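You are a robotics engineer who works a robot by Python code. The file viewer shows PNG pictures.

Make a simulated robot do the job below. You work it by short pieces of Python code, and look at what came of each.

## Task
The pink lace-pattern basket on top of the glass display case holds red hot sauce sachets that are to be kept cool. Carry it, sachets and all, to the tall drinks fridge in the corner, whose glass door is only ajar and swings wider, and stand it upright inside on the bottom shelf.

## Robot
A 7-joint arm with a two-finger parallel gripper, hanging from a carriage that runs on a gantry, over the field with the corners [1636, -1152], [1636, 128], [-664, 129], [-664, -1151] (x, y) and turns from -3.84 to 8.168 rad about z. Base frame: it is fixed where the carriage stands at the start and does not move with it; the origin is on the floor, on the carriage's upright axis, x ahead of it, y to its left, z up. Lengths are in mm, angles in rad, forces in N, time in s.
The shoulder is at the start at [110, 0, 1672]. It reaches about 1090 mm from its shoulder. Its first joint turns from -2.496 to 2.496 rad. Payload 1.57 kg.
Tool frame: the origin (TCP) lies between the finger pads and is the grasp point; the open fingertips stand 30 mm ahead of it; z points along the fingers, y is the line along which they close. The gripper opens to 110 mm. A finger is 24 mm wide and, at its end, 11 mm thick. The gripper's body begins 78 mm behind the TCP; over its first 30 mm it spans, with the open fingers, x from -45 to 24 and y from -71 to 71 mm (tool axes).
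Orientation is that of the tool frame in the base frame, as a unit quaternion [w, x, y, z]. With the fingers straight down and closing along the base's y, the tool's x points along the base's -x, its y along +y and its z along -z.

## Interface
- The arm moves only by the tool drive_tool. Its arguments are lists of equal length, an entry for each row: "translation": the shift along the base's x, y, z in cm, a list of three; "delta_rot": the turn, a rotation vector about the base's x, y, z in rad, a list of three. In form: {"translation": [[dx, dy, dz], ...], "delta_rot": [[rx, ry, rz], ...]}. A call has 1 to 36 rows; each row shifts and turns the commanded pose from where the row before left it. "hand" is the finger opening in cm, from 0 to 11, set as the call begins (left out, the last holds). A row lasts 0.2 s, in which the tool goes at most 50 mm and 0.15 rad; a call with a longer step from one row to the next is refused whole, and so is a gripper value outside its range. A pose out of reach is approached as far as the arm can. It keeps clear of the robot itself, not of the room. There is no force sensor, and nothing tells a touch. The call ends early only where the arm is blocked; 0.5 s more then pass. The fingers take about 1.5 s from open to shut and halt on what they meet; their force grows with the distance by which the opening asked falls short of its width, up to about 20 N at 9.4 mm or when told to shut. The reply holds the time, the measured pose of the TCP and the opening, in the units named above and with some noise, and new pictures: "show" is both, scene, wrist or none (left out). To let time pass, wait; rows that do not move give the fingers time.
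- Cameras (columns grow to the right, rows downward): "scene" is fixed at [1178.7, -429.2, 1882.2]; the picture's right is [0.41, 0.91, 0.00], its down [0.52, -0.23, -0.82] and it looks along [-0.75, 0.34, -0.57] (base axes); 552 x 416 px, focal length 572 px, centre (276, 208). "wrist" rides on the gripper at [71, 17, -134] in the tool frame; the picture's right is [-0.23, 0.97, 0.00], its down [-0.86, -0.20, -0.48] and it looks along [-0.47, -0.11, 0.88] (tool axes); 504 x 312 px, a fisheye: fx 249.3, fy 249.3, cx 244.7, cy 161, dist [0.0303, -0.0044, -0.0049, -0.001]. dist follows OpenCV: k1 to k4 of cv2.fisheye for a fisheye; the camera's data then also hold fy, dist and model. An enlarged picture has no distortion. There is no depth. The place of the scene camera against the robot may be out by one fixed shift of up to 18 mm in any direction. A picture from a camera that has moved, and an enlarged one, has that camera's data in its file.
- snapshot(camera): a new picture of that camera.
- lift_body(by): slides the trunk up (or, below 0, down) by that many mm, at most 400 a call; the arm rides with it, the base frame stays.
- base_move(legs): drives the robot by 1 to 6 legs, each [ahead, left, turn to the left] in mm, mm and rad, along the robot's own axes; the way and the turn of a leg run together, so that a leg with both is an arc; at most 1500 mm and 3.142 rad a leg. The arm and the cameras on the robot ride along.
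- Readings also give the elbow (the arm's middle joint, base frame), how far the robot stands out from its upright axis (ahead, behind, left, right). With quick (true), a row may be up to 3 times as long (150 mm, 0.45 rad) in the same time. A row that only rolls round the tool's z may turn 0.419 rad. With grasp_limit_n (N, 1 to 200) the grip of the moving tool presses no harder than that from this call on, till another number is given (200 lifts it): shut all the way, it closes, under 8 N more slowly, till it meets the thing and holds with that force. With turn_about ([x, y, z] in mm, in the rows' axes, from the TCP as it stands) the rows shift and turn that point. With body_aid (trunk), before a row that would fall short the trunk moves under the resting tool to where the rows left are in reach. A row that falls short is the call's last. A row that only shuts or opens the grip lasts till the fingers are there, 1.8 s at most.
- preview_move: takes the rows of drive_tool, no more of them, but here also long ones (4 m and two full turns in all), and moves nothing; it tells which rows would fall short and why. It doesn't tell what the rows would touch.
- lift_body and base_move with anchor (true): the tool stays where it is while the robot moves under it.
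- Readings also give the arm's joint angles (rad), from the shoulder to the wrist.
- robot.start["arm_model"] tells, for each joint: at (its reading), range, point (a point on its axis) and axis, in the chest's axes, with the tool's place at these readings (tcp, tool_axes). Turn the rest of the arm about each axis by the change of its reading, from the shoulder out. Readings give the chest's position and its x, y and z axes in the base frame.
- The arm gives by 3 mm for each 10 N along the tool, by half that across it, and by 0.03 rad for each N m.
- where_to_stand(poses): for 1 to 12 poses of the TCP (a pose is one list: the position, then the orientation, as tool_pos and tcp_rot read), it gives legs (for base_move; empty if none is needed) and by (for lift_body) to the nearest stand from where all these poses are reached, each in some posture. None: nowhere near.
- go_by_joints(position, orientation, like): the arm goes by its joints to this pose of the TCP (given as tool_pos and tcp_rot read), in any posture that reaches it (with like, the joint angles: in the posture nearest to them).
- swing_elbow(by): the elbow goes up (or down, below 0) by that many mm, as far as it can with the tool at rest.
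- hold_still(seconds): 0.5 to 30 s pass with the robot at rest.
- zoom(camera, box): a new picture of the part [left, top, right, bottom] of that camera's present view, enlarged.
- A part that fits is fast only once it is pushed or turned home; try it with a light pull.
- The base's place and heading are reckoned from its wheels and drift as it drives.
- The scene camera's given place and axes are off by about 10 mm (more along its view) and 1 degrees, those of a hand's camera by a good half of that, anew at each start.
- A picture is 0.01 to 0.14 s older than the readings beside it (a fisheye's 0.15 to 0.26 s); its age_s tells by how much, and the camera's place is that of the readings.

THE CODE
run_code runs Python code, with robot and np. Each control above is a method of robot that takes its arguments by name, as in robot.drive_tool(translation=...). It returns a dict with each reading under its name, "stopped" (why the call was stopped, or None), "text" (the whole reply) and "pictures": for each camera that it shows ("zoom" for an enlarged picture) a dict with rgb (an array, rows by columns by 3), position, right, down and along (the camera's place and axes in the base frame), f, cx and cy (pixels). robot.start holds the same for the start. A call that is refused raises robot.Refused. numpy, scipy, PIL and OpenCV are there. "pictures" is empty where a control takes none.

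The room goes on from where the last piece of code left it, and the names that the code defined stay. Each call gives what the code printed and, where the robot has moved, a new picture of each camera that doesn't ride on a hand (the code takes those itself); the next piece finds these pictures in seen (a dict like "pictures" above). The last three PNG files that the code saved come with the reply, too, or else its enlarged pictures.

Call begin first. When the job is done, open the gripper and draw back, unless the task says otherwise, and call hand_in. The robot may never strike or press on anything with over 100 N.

Request:
begin()

```text
The code runs in /workdir/runs/start0.
time: 0.0
tool_pos: [203.8, 624.6, 1000.1]
tcp_rot: [-0.001, 0.0, 1.0, 0.0]
opening: 109.7
joint angles: [-1.112, 0.37, -0.202, 0.079, -0.178, -0.485, 1.496]
elbow: [188.4, 412.6, 1340.8]
trunk travel left (down, up): [-525.0, 70.0]
robot x, y, heading: [-2.3, 1.0, 0.003]
stands out: [345.0, 140.0, 695.0, 102.0]
chest position: [0.5, 1.0, 1587.3]
chest axes: [[1.0, 0.0, 0.0], [0.0, 1.0, 0.0], [0.0, 0.0, 1.0]]
at 0 s; pictures: scene
```

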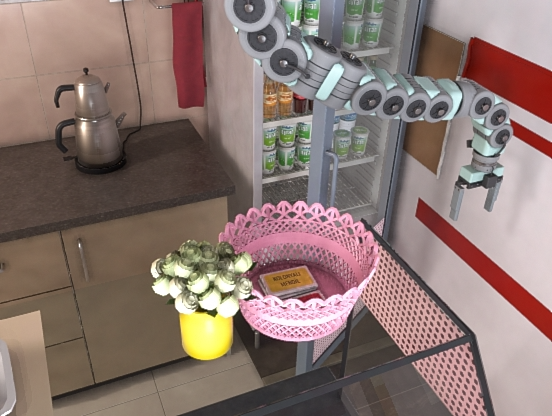

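```python
import json
from PIL import Image
s=robot.start
for k,v in s.items():
    if k=='pictures':
        for c,p in v.items():
            print(c,{a:(b if a!='rgb' else b.shape) for a,b in p.items()})
    else: print(k,v)
r=robot.snapshot(camera='wrist')
p=r['pictures']['wrist']
print({a:(b if a!='rgb' else b.shape) for a,b in p.items()})
Image.fromarray(p['rgb']).resize((1008,624),Image.LANCZOS).save('w.png')
Image.fromarray(s['pictures']['scene']['rgb']).resize((1104,832),Image.LANCZOS).save('s.png')
```

```text
stopped None
text time: 0.0
tool_pos: [203.8, 624.6, 1000.1]
tcp_rot: [-0.001, 0.0, 1.0, 0.0]
opening: 109.7
joint angles: [-1.112, 0.37, -0.202, 0.079, -0.178, -0.485, 1.496]
elbow: [188.4, 412.6, 1340.8]
trunk travel left (down, up): [-525.0, 70.0]
robot x, y, heading: [-2.3, 1.0, 0.003]
stands out: [345.0, 140.0, 695.0, 102.0]
chest position: [0.5, 1.0, 1587.3]
chest axes: [[1.0, 0.0, 0.0], [0.0, 1.0, 0.0], [0.0, 0.0, 1.0]]
time 0.0
tool_pos [203.8, 624.6, 1000.1]
tcp_rot [-0.001, 0.0, 1.0, 0.0]
opening 109.7
joint angles [-1.112, 0.37, -0.202, 0.079, -0.178, -0.485, 1.496]
elbow [188.4, 412.6, 1340.8]
trunk travel left (down, up) [-525.0, 70.0]
robot x, y, heading [-2.3, 1.0, 0.003]
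stands out [345.0, 140.0, 695.0, 102.0]
chest position [0.5, 1.0, 1587.3]
chest axes [[1.0, 0.0, 0.0], [0.0, 1.0, 0.0], [0.0, 0.0, 1.0]]
scene {'position': array([1178.7, -429.2, 1882.2]), 'right': array([0.4132, 0.9107, 0.    ]), 'down': array([ 0.5171, -0.2346, -0.8232]), 'along': array([-0.7496,  0.3401, -0.5678]), 'f': 571.5, 'cx': 276.0, 'cy': 208.0, 'age_s': 0.056, 'rgb': (416, 552, 3)}
wrist {'position': array([ 132.3,  640.5, 1134.9]), 'right': array([ 0.227,  0.974, -0.001]), 'down': array([ 0.8549, -0.1988,  0.4792]), 'along': array([ 0.4665, -0.1097, -0.8777]), 'f': 249.3, 'cx': 244.7, 'cy': 161.0, 'fy': 249.3, 'dist': array([ 0.0303, -0.0044, -0.0049, -0.001 ]), 'model': 'fisheye', 'age_s': 0.169, 'rgb': (312, 504, 3)}
arm_model {'at': [-1.11108, 0.36931, -0.20176, 0.07837, -0.1775, -0.4852, 1.49645], 'range': [[-2.46091, 2.46091], [-0.41888, 0.64577], [-0.62832, 0.62832], [-0.29671, 0.64577], [-2.86234, 2.86234], [-0.68068, 0.68068], [-3.00197, 3.00197]], 'point': [[110.0, 0.0, 85.0], [139.9, 60.4, -108.9], [179.4, 169.6, -166.5], [188.8, 416.8, -245.1], [193.6, 481.4, -252.6], [204.2, 623.9, -353.7], [204.3, 623.9, -413.7]], 'axis': [[0.0, 0.0, -1.0], [2.6885, -1.3312, 0.0], [-0.3963, -0.8003, -1.7895], [3.9203, -0.3727, -0.7015], [0.0737, 0.9907, -0.1145], [2.9917, -0.2225, 0.0001], [0.0001, 0.0004, -1.0]], 'slides': [False, False, False, False, False, False, False], 'tcp': [204.3, 623.9, -586.7], 'tool_axes': [[-1.0, 0.0, -0.0001], [0.0, 1.0, 0.0004], [0.0001, 0.0004, -1.0]]}
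{'position': array([ 132.3,  640.5, 1134.9]), 'right': array([ 0.227,  0.974, -0.001]), 'down': array([ 0.8549, -0.1988,  0.4792]), 'along': array([ 0.4665, -0.1097, -0.8777]), 'f': 249.3, 'cx': 244.7, 'cy': 161.0, 'fy': 249.3, 'dist': array([ 0.0303, -0.0044, -0.0049, -0.001 ]), 'model': 'fisheye', 'age_s': 0.169, 'rgb': (312, 504, 3)}
at 0 s; pictures: w.png, s.png
```

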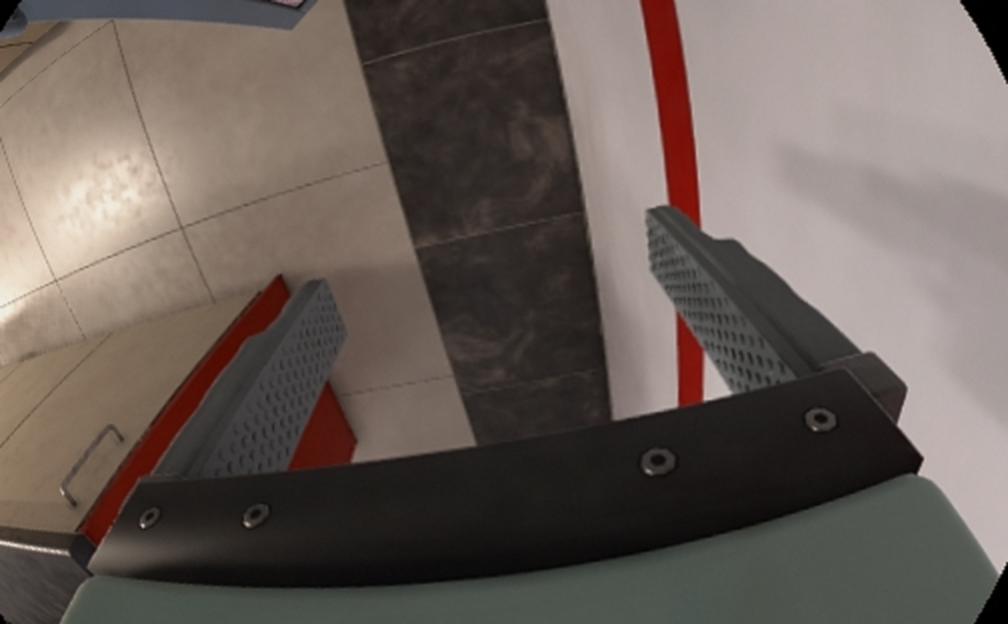

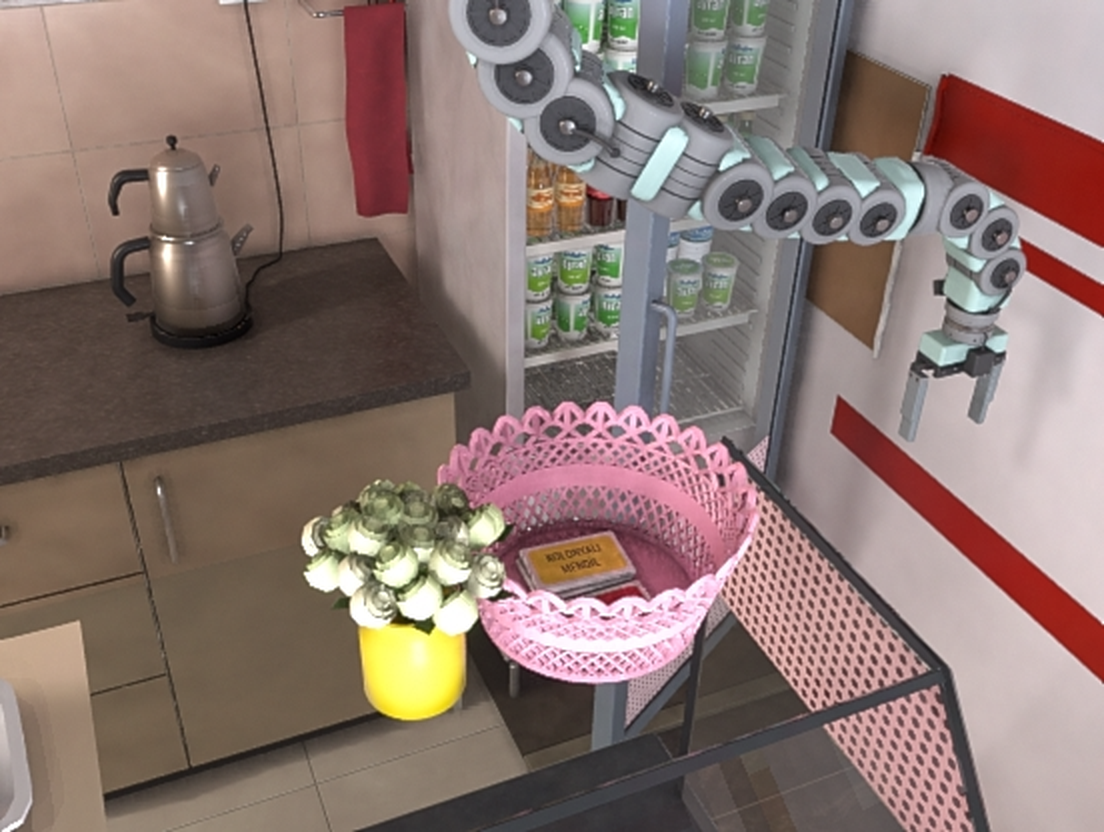

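```python
def save(p,name,sc=1):
    im=Image.fromarray(p['rgb'])
    if sc!=1: im=im.resize((int(im.width*sc),int(im.height*sc)),Image.LANCZOS)
    im.save(name)
Z={}
for n,b in dict(a=[140,180,400,375],b=[230,0,430,150],c=[230,110,430,260]).items():
    r=robot.zoom(camera='scene',box=b)
    p=r['pictures']['zoom'];Z[n]=p
    print({a:(b if a!='rgb' else b.shape) for a,b in p.items()})
    save(p,n+'.png',1.5)
```

```text
{'position': array([1178.7, -429.2, 1882.2]), 'right': array([0.4132, 0.9107, 0.    ]), 'down': array([ 0.5171, -0.2346, -0.8232]), 'along': array([-0.7496,  0.3401, -0.5678]), 'f': 1213.3, 'cx': 288.7, 'cy': 60.4, 'age_s': 0.056, 'rgb': (416, 552, 3)}
{'position': array([1178.7, -429.2, 1882.2]), 'right': array([0.4132, 0.9107, 0.    ]), 'down': array([ 0.5171, -0.2346, -0.8232]), 'along': array([-0.7496,  0.3401, -0.5678]), 'f': 1577.3, 'cx': 127.0, 'cy': 574.1, 'age_s': 0.056, 'rgb': (416, 552, 3)}
{'position': array([1178.7, -429.2, 1882.2]), 'right': array([0.4132, 0.9107, 0.    ]), 'down': array([ 0.5171, -0.2346, -0.8232]), 'along': array([-0.7496,  0.3401, -0.5678]), 'f': 1577.3, 'cx': 127.0, 'cy': 271.5, 'age_s': 0.056, 'rgb': (416, 552, 3)}
at 0 s; pictures: a.png, b.png, c.png
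```

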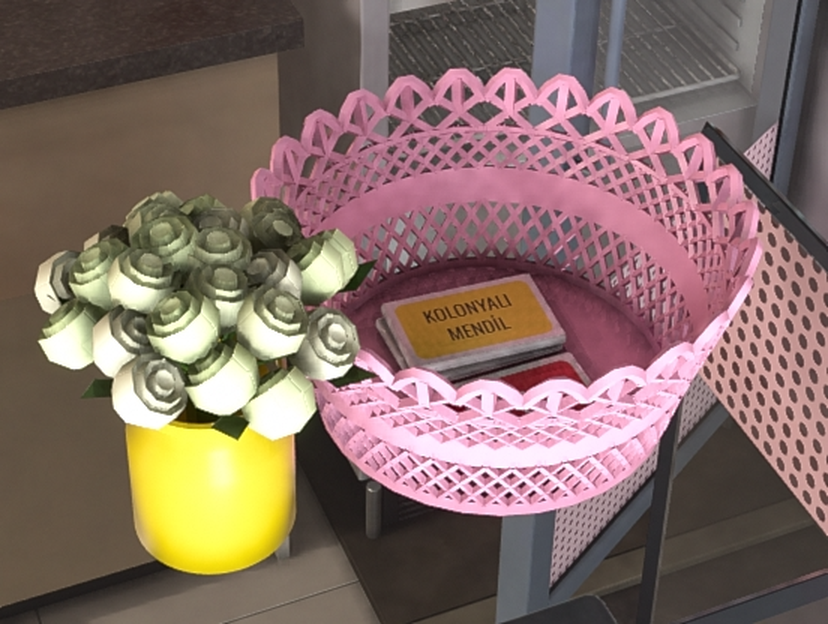

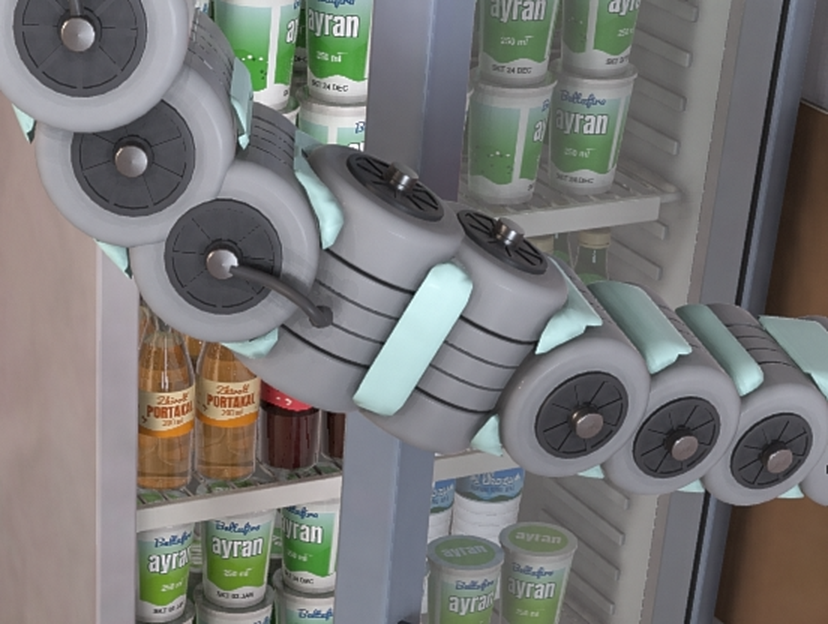

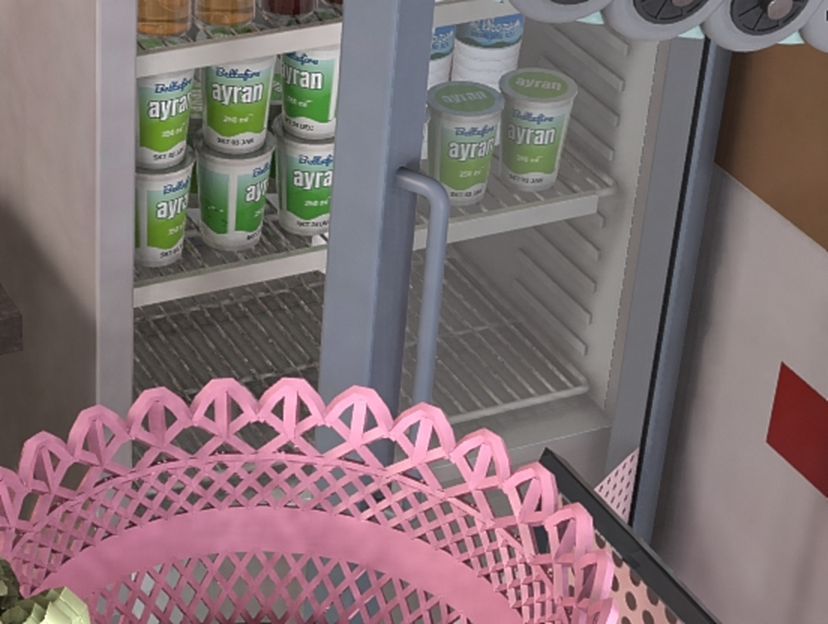

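```python
import cv2
from scipy.spatial.transform import Rotation as Rot
np.set_printoptions(precision=3,suppress=True,linewidth=150)
def ray(p,u,v):
    x=(u-p['cx'])/p['f']; y=(v-p['cy'])/p.get('fy',p['f'])
    if p.get('model')=='fisheye':
        td=np.hypot(x,y); k=p['dist']; t=td
        for i in range(20):
            f=t*(1+k[0]*t**2+k[1]*t**4+k[2]*t**6+k[3]*t**8)-td
            t-=f/(1+3*k[0]*t**2+5*k[1]*t**4+7*k[2]*t**6+9*k[3]*t**8)
        s=np.sin(t)/max(td,1e-9); d=np.array([x*s,y*s,np.cos(t)])
    else: d=np.array([x,y,1.])
    d=d[0]*np.array(p['right'])+d[1]*np.array(p['down'])+d[2]*np.array(p['along'])
    return np.array(p['position'],float),d/np.linalg.norm(d)
def proj(p,P):
    d=np.array(P,float)-p['position']; x,y,z=d@p['right'],d@p['down'],d@p['along']
    if p.get('model')=='fisheye':
        r=np.hypot(x,y); t=np.arctan2(r,z); k=p['dist']
        td=t*(1+k[0]*t**2+k[1]*t**4+k[2]*t**6+k[3]*t**8)
        return np.array([p['cx']+p['f']*td*x/max(r,1e-9),p['cy']+p['fy']*td*y/max(r,1e-9)])
    return np.array([p['cx']+p['f']*x/z,p['cy']+p['f']*y/z])
def onp(p,u,v,val,ax=2):
    o,d=ray(p,u,v); return o+d*(val-o[ax])/d[ax]
def tri(*obs):
    A=np.zeros((3,3));b=np.zeros(3);R=[]
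    for p,u,v in obs:
        o,d=ray(p,u,v);M=np.eye(3)-np.outer(d,d);A+=M;b+=M@o;R.append((o,M))
    X=np.linalg.solve(A,b)
    return X,[round(float(np.linalg.norm(M@(X-o))),1) for o,M in R]
S0=robot.start['pictures']['scene'];W0=robot.start['pictures']['wrist']
for uv in [(292,28),(550,20),(583,212),(610,420),(345,0),(415,246),(358,445),(282,275),(112,22),(20,20)]:
    print(uv,onp(W0,uv[0]/2,uv[1]/2,0))
for uv in [(530,770),(515,695),(110,795),(400,735),(625,730),(600,745)]:
    print('S',uv,onp(S0,uv[0]/2,uv[1]/2,0))
for uv in [(470,378),(380,238),(0,480)]:
    print('S counter',uv,onp(S0,uv[0]/2,uv[1]/2,900))
for z in (1100,1200,1300): print(z,onp(S0,300,305,z),onp(S0,207,345,z),onp(S0,472,335,z),onp(S0,363,220,z))
print(proj(S0,[203.8,624.6+55,970]),proj(S0,[203.8,624.6-55,970]))
```

```text
(292, 28) [-91.608 239.464   0.   ]
(550, 20) [ 47.918 792.104   0.   ]
(583, 212) [496.658 781.962   0.   ]
(610, 420) [1144.178  775.387    0.   ]
(345, 0) [-110.889  374.157    0.   ]
(415, 246) [490.1   370.556   0.   ]
(358, 445) [1070.897   -3.607    0.   ]
(282, 275) [477.214   3.878   0.   ]
(112, 22) [-326.727 -237.755    0.   ]
(20, 20) [-533.501 -591.318    0.   ]
S (530, 770) [-187.964  142.521   -0.   ]
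S (515, 695) [-380.346  191.122    0.   ]
S (110, 795) [-473.281 -630.366    0.   ]
S (400, 735) [-379.437  -66.901    0.   ]
S (625, 730) [-199.038  362.173    0.   ]
S (600, 745) [-185.809  297.761   -0.   ]
S counter (470, 378) [-268.768   84.343  900.   ]
S counter (380, 238) [-814.973  106.116  900.   ]
S counter (0, 480) [-293.57  -609.753  900.   ]
1100 [ 466.194  -54.942 1100.   ] [ 488.107 -251.413 1100.   ] [ 665.058  196.259 1100.   ] [ 275.169  204.237 1100.   ]
1200 [ 557.284 -102.789 1200.   ] [ 576.396 -274.143 1200.   ] [ 730.724  116.297 1200.   ] [ 390.681  123.256 1200.   ]
1300 [ 648.374 -150.636 1300.   ] [ 664.684 -296.872 1300.   ] [ 796.391   36.336 1300.   ] [ 506.192   42.274 1300.   ]
[489.352 203.317] [458.334 212.492]
at 0 s; pictures: none, as the robot has not moved
```

```python
ST={}
def upd(r):
    for k,v in r.items():
        if k not in('pictures','text'): ST[k]=v
    return r
upd(robot.start)
def q2R(q): return Rot.from_quat([q[1],q[2],q[3],q[0]]).as_matrix()
def R2q(R):
    q=Rot.from_matrix(R).as_quat(); return [float(q[3]),float(q[0]),float(q[1]),float(q[2])]
def pose(): return np.array(ST['tool_pos'],float),q2R(ST['tcp_rot'])
def mkR(z,x):
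    z=np.array(z,float);z/=np.linalg.norm(z);x=np.array(x,float);x=x-z*(x@z);x/=np.linalg.norm(x)
    return np.column_stack([x,np.cross(z,x),z])
def rows(wps,step=40,rstep=0.12,start=None):
    p,R=pose() if start is None else start
    T=[];D=[]
    for P,Rn in wps:
        P=p if P is None else np.array(P,float); Rn=R if Rn is None else Rn
        rv=Rot.from_matrix(Rn@R.T).as_rotvec()
        n=int(max(1,np.ceil(np.linalg.norm(P-p)/step),np.ceil(np.linalg.norm(rv)/rstep)))
        T+=[((P-p)/n/10).tolist()]*n; D+=[(rv/n).tolist()]*n
        p,R=P,Rn
    return T,D
def stat(r=None):
    p,R=pose()
    print('t',ST['time'],'pos',p,'z',R[:,2],'x',R[:,0],'open',ST['opening'],'\n  q',ST['joint angles'],'elb',ST['elbow'],'base',ST['robot x, y, heading'],'chest',ST['chest position'],'stopped',ST.get('stopped'))
def prev(wps,**k):
    T,D=rows(wps,**k)
    if len(T)>36: T,D=rows(wps,step=100,rstep=0.3)
    r=robot.preview_move(translation=T,delta_rot=D); print(r['text']); return r
def move(wps,step=40,rstep=0.12,quiet=False,**k):
    T,D=rows(wps,step,rstep)
    for i in range(0,len(T),36):
        r=upd(robot.drive_tool(translation=T[i:i+36],delta_rot=D[i:i+36],**k))
        if r['stopped']: print('STOP',r['text']);break
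    if not quiet: stat()
    return r
PW={}
def wshot(n,sc=2):
    r=robot.snapshot(camera='wrist');p=r['pictures']['wrist'];PW[n]=p;save(p,n+'.png',sc);return p
def zshot(n,cam,box,sc=2):
    r=robot.zoom(camera=cam,box=list(box));p=r['pictures']['zoom'];PW[n]=p;save(p,n+'.png',sc);return p
R1=mkR([-0.85,-0.1,-0.5],[0,0,1])
r=prev([([230,560,1050],R1)])
print(r.keys())
```

```text
would fall short: row 5, 6, 7, 8, 9 (row 5: the arm can't take that pose from this posture; short by 7.0 mm and 0.105 rad; no clear posture reaches the last pose from here; it does with the tool turned by [0.262, 0.035, -0.454] rad about the base axes; with body_aid the robot looks for a place from which the rows are in reach)
dict_keys(['stopped', 'text', 'would fall short', 'pictures'])
at 0 s; pictures: scene
```

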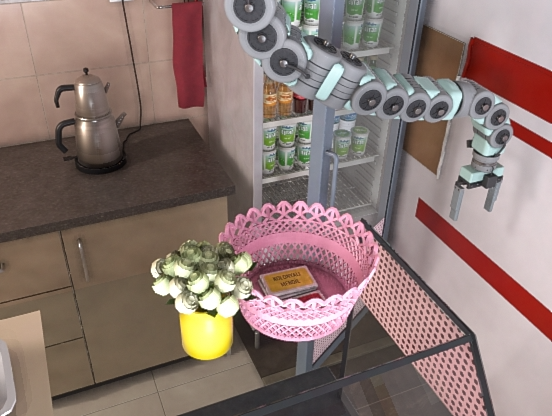

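```python
AM=robot.start['arm_model']
q0=np.array(AM['at']);RG=np.array(AM['range']);PT=np.array(AM['point']);AX=np.array(AM['axis'])
TCP0=np.array(AM['tcp']);RT0=np.array(AM['tool_axes']).T
def fk(q,full=False):
    R=np.eye(3);t=np.zeros(3);pts=[]
    for i in range(7):
        pts.append(R@PT[i]+t)
        Ri=Rot.from_rotvec(AX[i]*(q[i]-q0[i])).as_matrix()
        t=t+R@(PT[i]-Ri@PT[i]);R=R@Ri
    p=R@TCP0+t
    return (p,R@RT0,np.array(pts)) if full else (p,R@RT0)
p,R,pts=fk(np.zeros(7),True);print(p,R,pts,sep='\n')
print(np.linalg.norm(AX,axis=1))
help(robot.where_to_stand)
```

```text
[ 123.759   12.989 -947.397]
[[-1.  0.  0.]
 [ 0.  1.  0.]
 [-0.  0. -1.]]
[[ 110.       0.      85.   ]
 [ 177.396    0.003 -108.9  ]
 [ 177.378   13.06  -237.866]
 [ 207.824   13.115 -495.639]
 [ 207.803   13.12  -560.85 ]
 [ 123.76    13.14  -714.397]
 [ 123.751   13.048 -774.397]]
[1. 3. 2. 4. 1. 3. 1.]
Help on function call in module __main__:

call(**given)
at 0 s; pictures: none, as the robot has not moved
```

```python
from scipy.optimize import least_squares
def Rz(a): return Rot.from_rotvec([0,0,a]).as_matrix()
def chest(): return np.array(ST['chest position'],float),np.array(ST['chest axes'],float).T
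def ik(P,R,qs=None,C=None,RC=None,w=0.02,margin=0.0):
    if C is None: C,RC=chest()
    Pl=RC.T@(np.array(P,float)-C);Rl=RC.T@R
    qs=np.array(ST['joint angles']) if qs is None else np.array(qs)
    G=np.linalg.norm(AX,axis=1)
    lo=RG[:,0]+margin/G;hi=RG[:,1]-margin/G
    qs=np.clip(qs,lo+1e-4,hi-1e-4)
    def f(q):
        p,Rq=fk(q);return np.r_[(p-Pl),300*Rot.from_matrix(Rq@Rl.T).as_rotvec(),w*100*(q-qs)*G]
    s=least_squares(f,qs,bounds=(lo,hi),max_nfev=60)
    e=f(s.x);return s.x,round(float(np.linalg.norm(e[:3])),1),round(float(np.linalg.norm(e[3:6])/300),3)
for P,z in [([230,560,1050],[-0.85,-0.1,-0.5]),([50,620,1100],[-0.8,0,-0.6]),([80,600,1080],[-0.8,0.1,-0.6])]:
    print(ik(P,mkR(z,[0,0,1])))
    prev([(P,mkR(z,[0,0,1]))])
```

```text
(array([-0.974,  0.34 ,  0.017,  0.082,  0.801, -0.654,  0.932]), 34.3, 0.088)
would fall short: row 5, 6, 7, 8, 9 (row 5: the arm can't take that pose from this posture; short by 7.0 mm and 0.105 rad; no clear posture reaches the last pose from here; it does with the tool turned by [0.262, 0.035, -0.454] rad about the base axes; with body_aid the robot looks for a place from which the rows are in reach)
(array([-1.075,  0.358, -0.118,  0.085,  0.776, -0.565,  1.29 ]), 0.1, 0.0)
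every row is in reach
(array([-0.705,  0.312, -0.318,  0.093,  0.552, -0.532,  1.36 ]), 0.0, 0.0)
every row is in reach
at 0 s; pictures: scene
```

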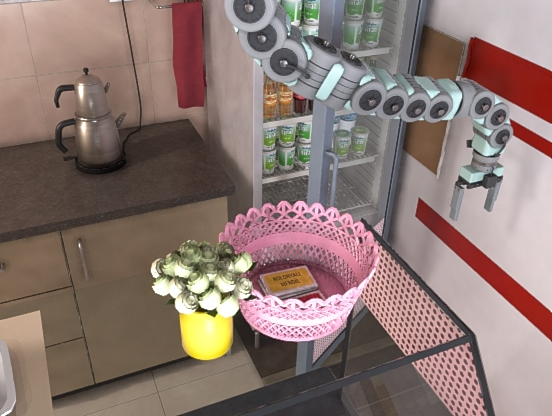

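```python
wshot('w0')
move([([110,600,1080],mkR([-0.8,0.0,-0.6],[0,0,1]))])
print(fk(ST['joint angles'])[0]+chest()[0])
wshot('w1');
```

```text
t 2.5 pos [ 122.   601.6 1069. ] z [-0.721 -0.004 -0.693] x [-0.693 -0.005  0.721] open 109.7 
  q [-1.244, 0.407, 0.04, 0.017, 0.754, -0.553, 1.082] elb [275.3, 410.9, 1353.8] base [-2.3, 1.0, 0.003] chest [0.4, 1.0, 1586.9] stopped None
[ 116.292  613.751 1092.096]
at 2 s; pictures: scene, w0.png, w1.png
```

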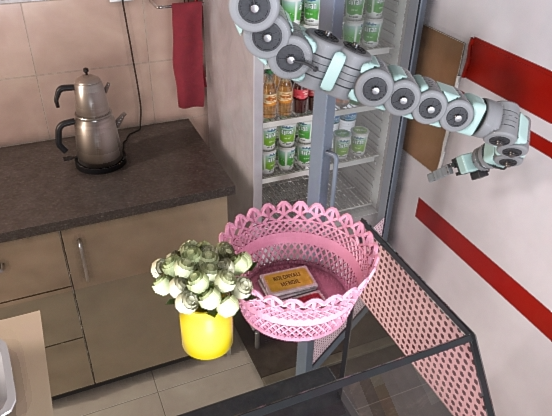

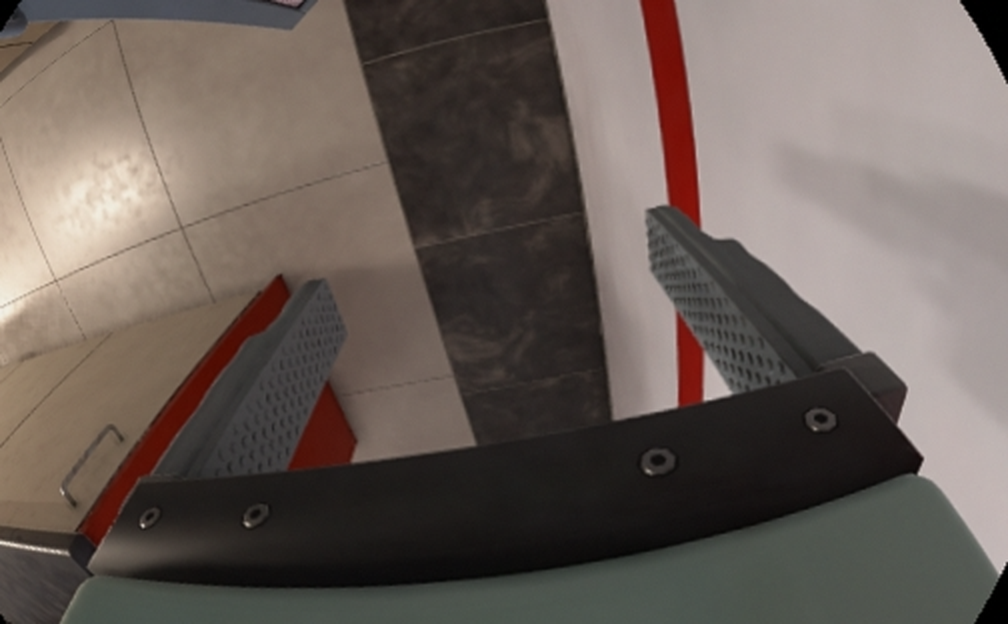

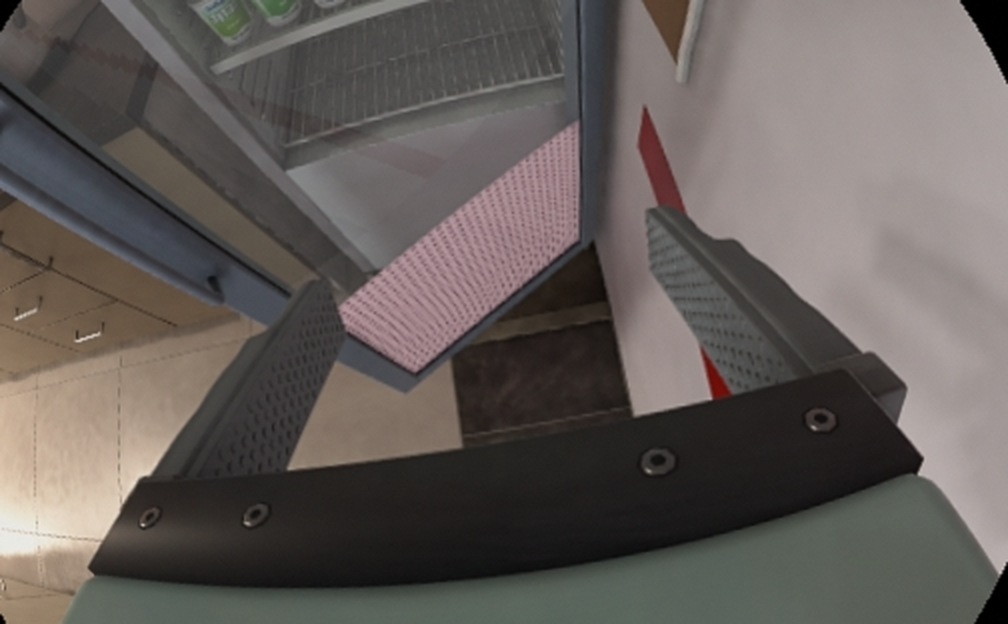

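```python
r=upd(robot.hold_still(seconds=1));print(r['text']);stat()
print(fk(ST['joint angles'])[0]+chest()[0],fk(ST['joint angles'])[1])
wshot('w1');
```

```text
time: 3.5
tool_pos: [122.1, 601.1, 1068.9]
tcp_rot: [-0.392, -0.002, 0.92, 0.0]
opening: 109.7
joint angles: [-1.243, 0.407, 0.04, 0.017, 0.754, -0.553, 1.082]
elbow: [275.3, 410.9, 1353.8]
trunk travel left (down, up): [-525.0, 70.0]
robot x, y, heading: [-2.3, 1.0, 0.003]
stands out: [392.0, 140.0, 673.0, 100.0]
chest position: [0.5, 1.0, 1587.0]
chest axes: [[1.0, 0.0, 0.0], [0.0, 1.0, 0.0], [0.0, 0.0, 1.0]]
t 3.5 pos [ 122.1  601.1 1068.9] z [-0.721 -0.002 -0.693] x [-0.693 -0.004  0.721] open 109.7 
  q [-1.243, 0.407, 0.04, 0.017, 0.754, -0.553, 1.082] elb [275.3, 410.9, 1353.8] base [-2.3, 1.0, 0.003] chest [0.5, 1.0, 1587.0] stopped None
[ 117.004  613.745 1092.196] [[-0.692 -0.004 -0.722]
 [-0.003  1.    -0.003]
 [ 0.722 -0.    -0.692]]
at 3 s; pictures: scene, w1.png
```

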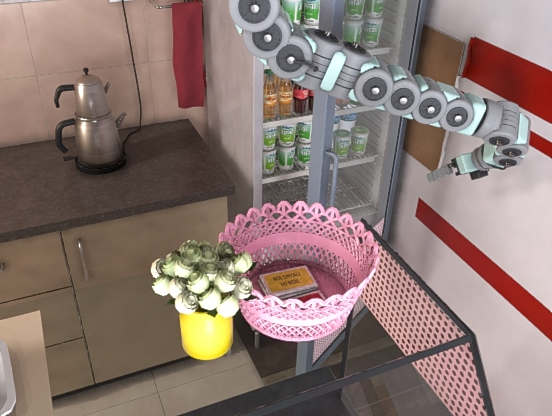

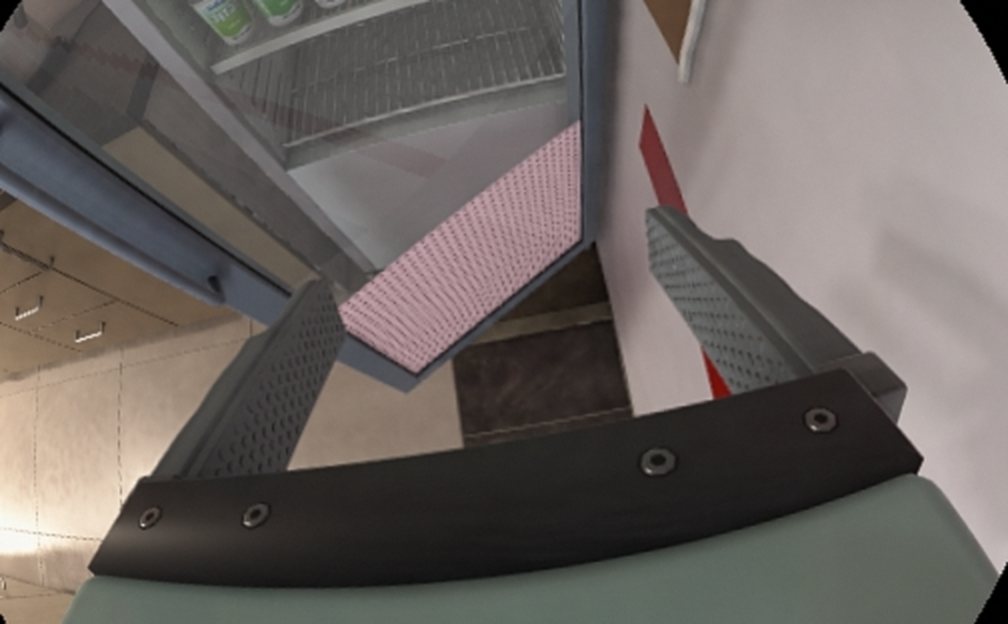

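```python
R=np.eye(3);AX0=[]
for i in range(7):
    AX0.append(R@AX[i]/np.linalg.norm(AX[i]));R=R@Rot.from_rotvec(AX[i]*(0-q0[i])).as_matrix()
AX0=np.round(AX0);print(AX0)
RTZ=np.round(R@RT0)
CH=[(0,85),(1,65),(1,65),(1,65),(2,65),(2,65),(3,65),(3,65),(3,65),(3,65),(4,60),(5,65),(5,65),(5,60),(6,173)]
def _r(a,t):
    c,s=np.cos(t),np.sin(t);K=np.array([[0,-a[2],a[1]],[a[2],0,-a[0]],[-a[1],a[0],0]])
    return np.eye(3)+s*K+(1-c)*K@K
def fk(q,full=False):
    R=np.eye(3);p=np.array([110.,0,85]);pts=[]
    Rs=[_r(AX0[j],q[j]) for j in range(7)]
    for j,L in CH:
        pts.append(p);R=R@Rs[j];p=p-R[:,2]*L
    pts.append(p)
    return (p,R@RTZ,np.array(pts)) if full else (p,R@RTZ)
print(fk(q0)[0],TCP0);print(fk(ST['joint angles'])[0]+chest()[0],ST['tool_pos'])
print(fk(ST['joint angles'],True)[2]+chest()[0])
STD=('time','tool_pos','tcp_rot','opening','joint angles','elbow','trunk travel','robot x','stands out','chest')
def extra(r):
    e=[l for l in r['text'].split('\n') if not l.startswith(STD)]
    if e: print('  >>',e)
def move(wps,step=40,rstep=0.12,quiet=False,**k):
    T,D=rows(wps,step,rstep)
    for i in range(0,len(T),36):
        r=upd(robot.drive_tool(translation=T[i:i+36],delta_rot=D[i:i+36],**k));extra(r)
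        if r['stopped']: print('STOP',r['stopped']);break
    if not quiet: stat()
    P=[w[0] for w in wps if w[0] is not None];Rr=[w[1] for w in wps if w[1] is not None]
    p,R=pose()
    print('  err',(np.round(p-np.array(P[-1]),1) if P else None),(np.round(Rot.from_matrix(R@Rr[-1].T).as_rotvec(),3) if Rr else None))
    return r
```

```text
[[ 0.  0. -1.]
 [-0. -1.  0.]
 [-1.  0.  0.]
 [-0. -1. -0.]
 [ 0.  0. -1.]
 [-0. -1. -0.]
 [ 0.  0. -1.]]
[ 204.129  623.491 -586.124] [ 204.3  623.9 -586.7]
[ 122.874  601.456 1070.103] [122.1, 601.1, 1068.9]
[[ 110.5      1.    1672.   ]
 [ 110.5      1.    1587.   ]
 [ 118.784   25.361 1527.31 ]
 [ 133.999   70.102 1482.681]
 [ 153.659  127.914 1460.405]
 [ 175.764  184.844 1438.147]
 [ 200.279  240.799 1415.942]
 [ 224.912  297.104 1394.779]
 [ 249.657  353.744 1374.663]
 [ 274.506  410.701 1355.6  ]
 [ 299.451  467.96  1337.596]
 [ 322.478  520.814 1320.976]
 [ 320.112  572.1   1281.112]
 [ 291.141  602.125 1231.271]
 [ 247.81   601.952 1189.768]
 [ 122.874  601.456 1070.103]]
at 3 s; pictures: none, as the robot has not moved
```

```python
P=[110,520,1180];R=mkR([-0.92,-0.15,-0.3],[0,0,1])
print(ik(P,R));prev([(P,R)])
P=[70,560,1180];R=mkR([-0.92,-0.05,-0.3],[0,0,1])
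print(ik(P,R));prev([(P,R)])
P=[90,600,1180];R=mkR([-0.92,-0.1,-0.3],[0,0,1])
print(ik(P,R));prev([(P,R)]);
```

```text
(array([-1.12 ,  0.497,  0.039, -0.129,  0.894, -0.636,  0.739]), 0.0, 0.0)
every row is in reach
(array([-1.255,  0.507,  0.088, -0.152,  0.984, -0.593,  0.759]), 0.1, 0.0)
every row is in reach
(array([-1.196,  0.428,  0.051, -0.007,  1.076, -0.646,  1.047]), 17.5, 0.054)
would fall short: row 1, 2, 3, 4 (row 1: the arm can't take that pose from this posture; short by 26.0 mm and 0.105 rad; the last pose is in reach with the trunk moved by -100.0 mm; with body_aid the robot looks for a place from which the rows are in reach)
at 3 s; pictures: scene
```

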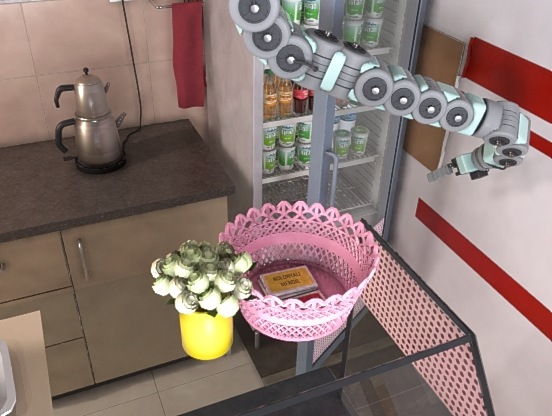

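```python
P=[110,520,1130];R=mkR([-0.92,-0.15,-0.25],[0,0,1])
print(ik(P,R));r=prev([(P,R)])
move([(P,R)]);wshot('w2');
```

```text
(array([-1.11 ,  0.39 ,  0.043, -0.005,  1.011, -0.681,  0.9  ]), 7.9, 0.024)
would fall short: row 2, 3, 4, 5 (row 2: the arm can't take that pose from this posture; short by 19.0 mm and 0.105 rad; the last pose is in reach with the trunk moved by -50.0 mm; with body_aid the robot looks for a place from which the rows are in reach)
  >> ["out of reach, approached as far as the arm can: row 1 (row 1: the arm can't take that pose from this posture; short by 8.0 mm and 0.052 rad)", "joints allow a turn about the tool's z of: [1.92, -4.014]"]
t 4.3 pos [ 121.2  591.9 1076.3] z [-0.755 -0.018 -0.656] x [-0.656 -0.01   0.755] open 109.7 
  q [-1.22, 0.431, 0.035, -0.024, 0.771, -0.545, 1.002] elb [283.5, 417.4, 1365.3] base [-2.3, 1.0, 0.003] chest [1.1, 0.1, 1583.9] stopped None
  err [ 11.2  71.9 -53.7] [ 0.037 -0.452 -0.139]
at 4 s; pictures: scene, w2.png
```

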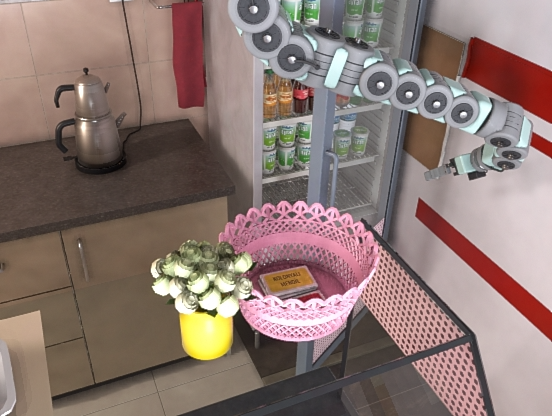

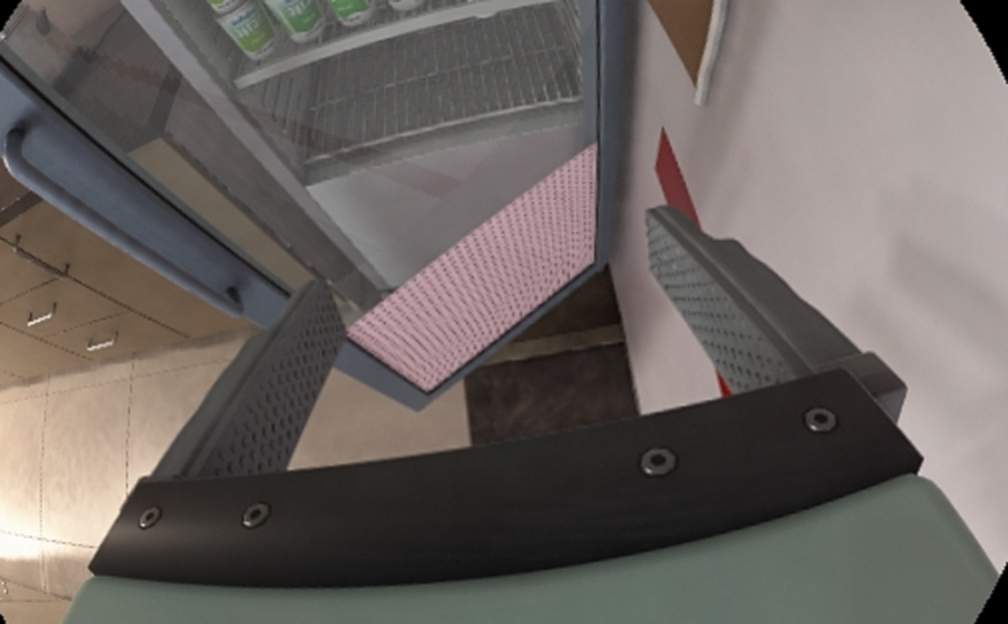

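```python
def ok(wps,step=40,rstep=0.12,**k):
    T,D=rows(wps,step,rstep)
    if len(T)>36: T,D=rows(wps,step=100,rstep=0.3)
    r=robot.preview_move(translation=T,delta_rot=D)
    good='every row is in reach' in r['text']
    if not good: print('PREVIEW',r['text'])
    return good
def go(wps,**k):
    if ok(wps,**k): return move(wps,**k)
r=upd(robot.lift_body(by=-120,anchor=True));extra(r);stat()
P=[100,560,1130];R=mkR([-0.92,-0.1,-0.25],[0,0,1])
print(ik(P,R));go([(P,R)]);wshot('w3');
```

```text
t 6.6 pos [ 121.6  591.9 1076.7] z [-0.755 -0.018 -0.656] x [-0.656 -0.01   0.755] open 109.7 
  q [-1.196, 0.606, 0.017, -0.213, 0.754, -0.485, 0.857] elb [296.4, 437.7, 1401.0] base [-2.3, 1.0, 0.003] chest [-0.1, -1.0, 1466.3] stopped None
(array([-1.123,  0.528,  0.029, -0.131,  1.006, -0.646,  0.869]), 0.0, 0.0)
  >> ["joints allow a turn about the tool's z of: [2.094, -4.189]"]
t 7.9 pos [ 100.3  560.5 1126.3] z [-0.958 -0.105 -0.268] x [-0.267 -0.026  0.963] open 109.7 
  q [-1.208, 0.527, 0.087, -0.131, 0.977, -0.651, 0.853] elb [323.0, 420.9, 1334.0] base [-2.3, 1.0, 0.003] chest [-0.1, -1.1, 1466.2] stopped None
  err [ 0.3  0.5 -3.7] [-0.003 -0.008 -0.   ]
at 8 s; pictures: scene, w3.png
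```

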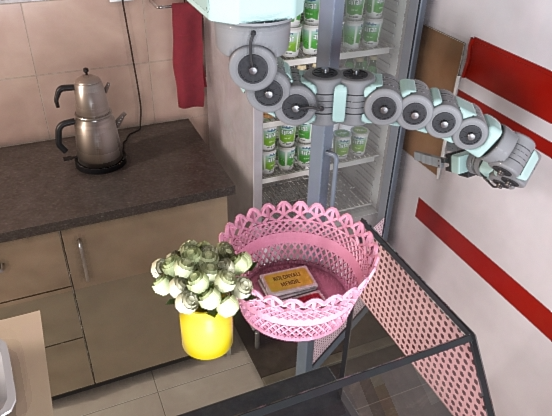

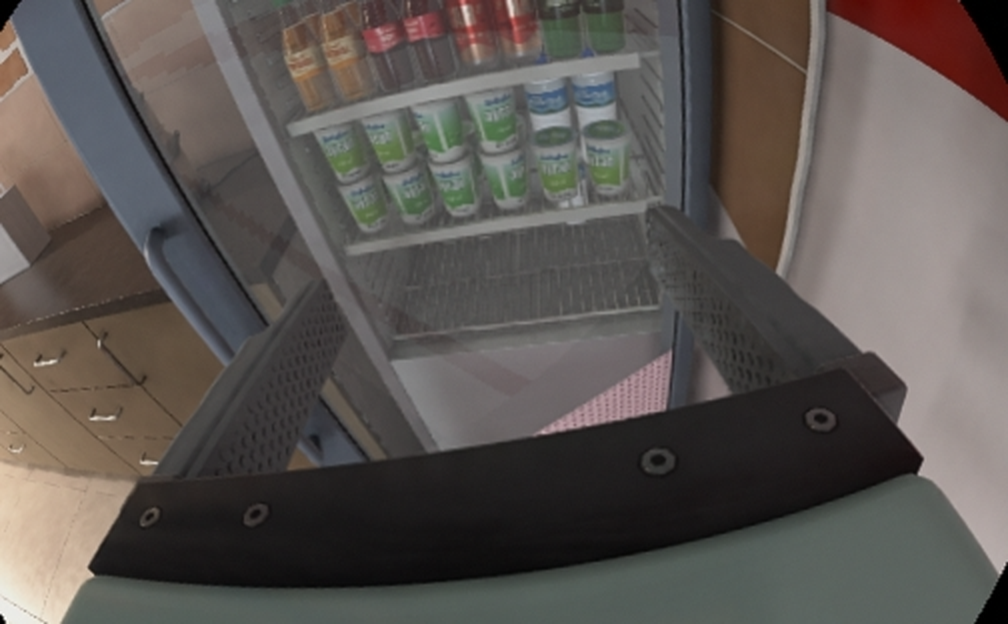

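```python
def W(n,u,v,sc=2): return (PW[n],(u+0.5)/sc-0.5,(v+0.5)/sc-0.5)
def ZZ(n,u,v): return (Z[n],u/1.5,v/1.5)
print('handle top',tri(ZZ('c',403,178),W('w3',158,232),W('w2',18,135)))
print('handle bot',tri(W('w3',314,442),W('w2',233,293),W('w1',212,282)))
print('shelf2 right',tri(ZZ('c',598,203),W('w3',642,206)))
print('shelf3 right',tri(ZZ('b',660,208),W('w3',638,60)))
print('shelf1 right',tri(ZZ('c',587,388),W('w2',580,98),W('w3',660,305)))
print('door bot corner',tri(W('w0',292,28),W('w1',408,392),W('w2',422,408)))
print('board corner',tri((S0,878/2,358/2),W('w2',703,103)))
print('red stripe',tri((S0,837/2,396/2),W('w2',663,128)))
print('floor-wall',onp(*W('w2',625,345),0),onp(*W('w2',610,270),0),onp(*W('w2',635,400),0))
zshot('z1','wrist',[130,0,390,200]);
```

```text
handle top (array([ -58.398,  289.249, 1105.693]), [12.8, 8.2, 6.4])
handle bot (array([-98.372, 238.663, 765.347]), [0.7, 2.7, 2.1])
shelf2 right (array([-396.404,  692.335,  818.736]), [15.4, 15.4])
shelf3 right (array([-410.077,  716.283, 1128.652]), [81.8, 81.8])
shelf1 right (array([-452.037,  736.315,  566.857]), [17.1, 5.6, 12.0])
door bot corner (array([-73.09 , 270.019,  91.301]), [2.2, 5.9, 3.9])
board corner (array([-184.763,  828.253,  801.842]), [8.9, 8.9])
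red stripe (array([-264.959,  820.404,  672.196]), [7.6, 7.6])
floor-wall [-167.434  783.759    0.   ] [-378.762  790.734    0.   ] [-24.978 779.473   0.   ]
at 8 s; pictures: z1.png
```

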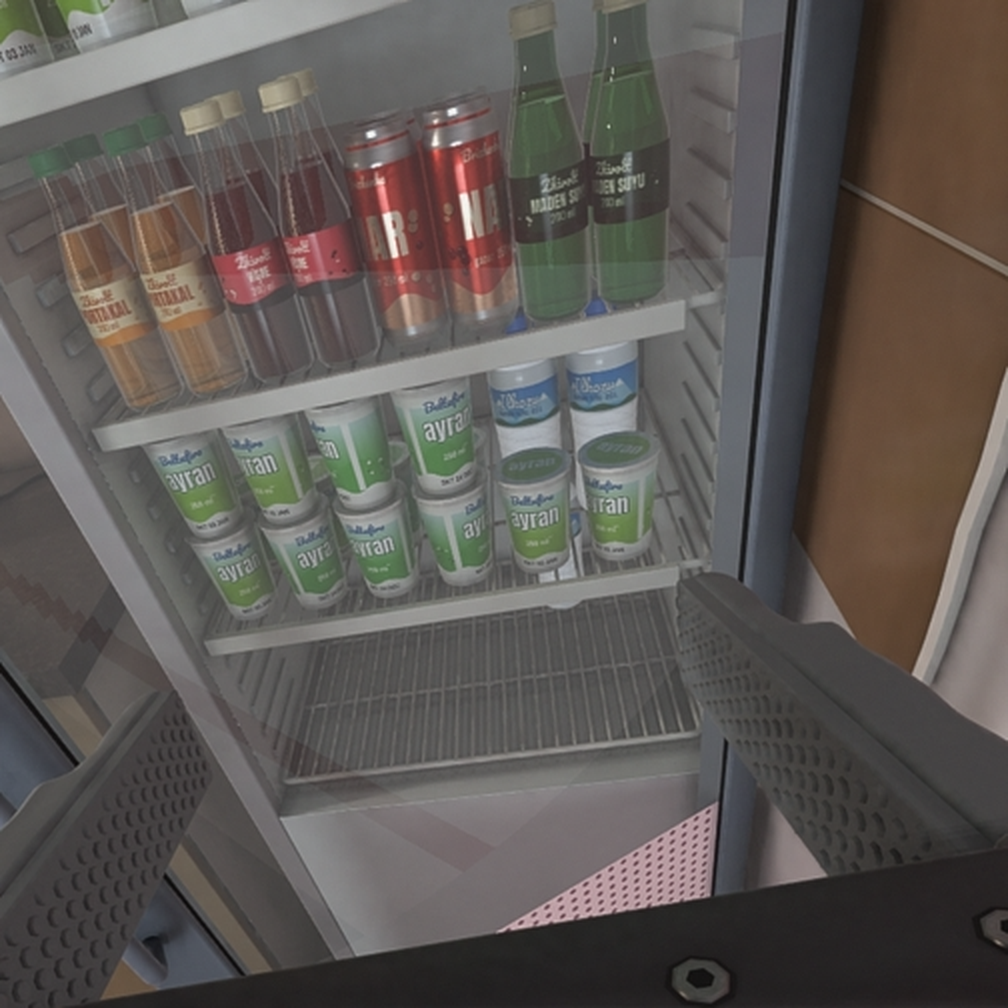

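```python
import time
from PIL import ImageDraw
p,R=pose()
def mark(n,pts,sc=2,out=None,col=(255,255,0),lines=()):
    c=PW[n] if isinstance(n,str) else n
    im=Image.fromarray(c['rgb']);im=im.resize((int(im.width*sc),int(im.height*sc)),Image.LANCZOS);d=ImageDraw.Draw(im)
    for P in pts:
        u,v=(proj(c,P)+0.5)*sc-0.5;d.ellipse([u-2,v-2,u+2,v+2],outline=col)
    for L in lines:
        d.line([tuple((proj(c,P)+0.5)*sc-0.5) for P in L],fill=(0,255,255),width=1)
    im.save(out or (n+'m.png'))
pts=[p+R@np.array([x,y,z]) for x in(-12,12) for y in(-54.85,54.85) for z in(30,0,-30)]
a=zshot('fa','wrist',[90,120,210,240]);b=zshot('fb','wrist',[300,85,420,205])
print({k:v for k,v in a.items() if k!='rgb'})
mark('fa',pts,1.6);mark('fb',pts,1.6)
```

```text
{'position': array([ 207. ,  588.1, 1231.1]), 'right': array([-0.046,  0.974, -0.221]), 'down': array([ 0.707, -0.125, -0.696]), 'along': array([-0.706, -0.188, -0.683]), 'f': 852.4, 'cx': 623.5, 'cy': 172.8, 'age_s': 0.166}
at 8 s; pictures: fb.png, fam.png, fbm.png
```

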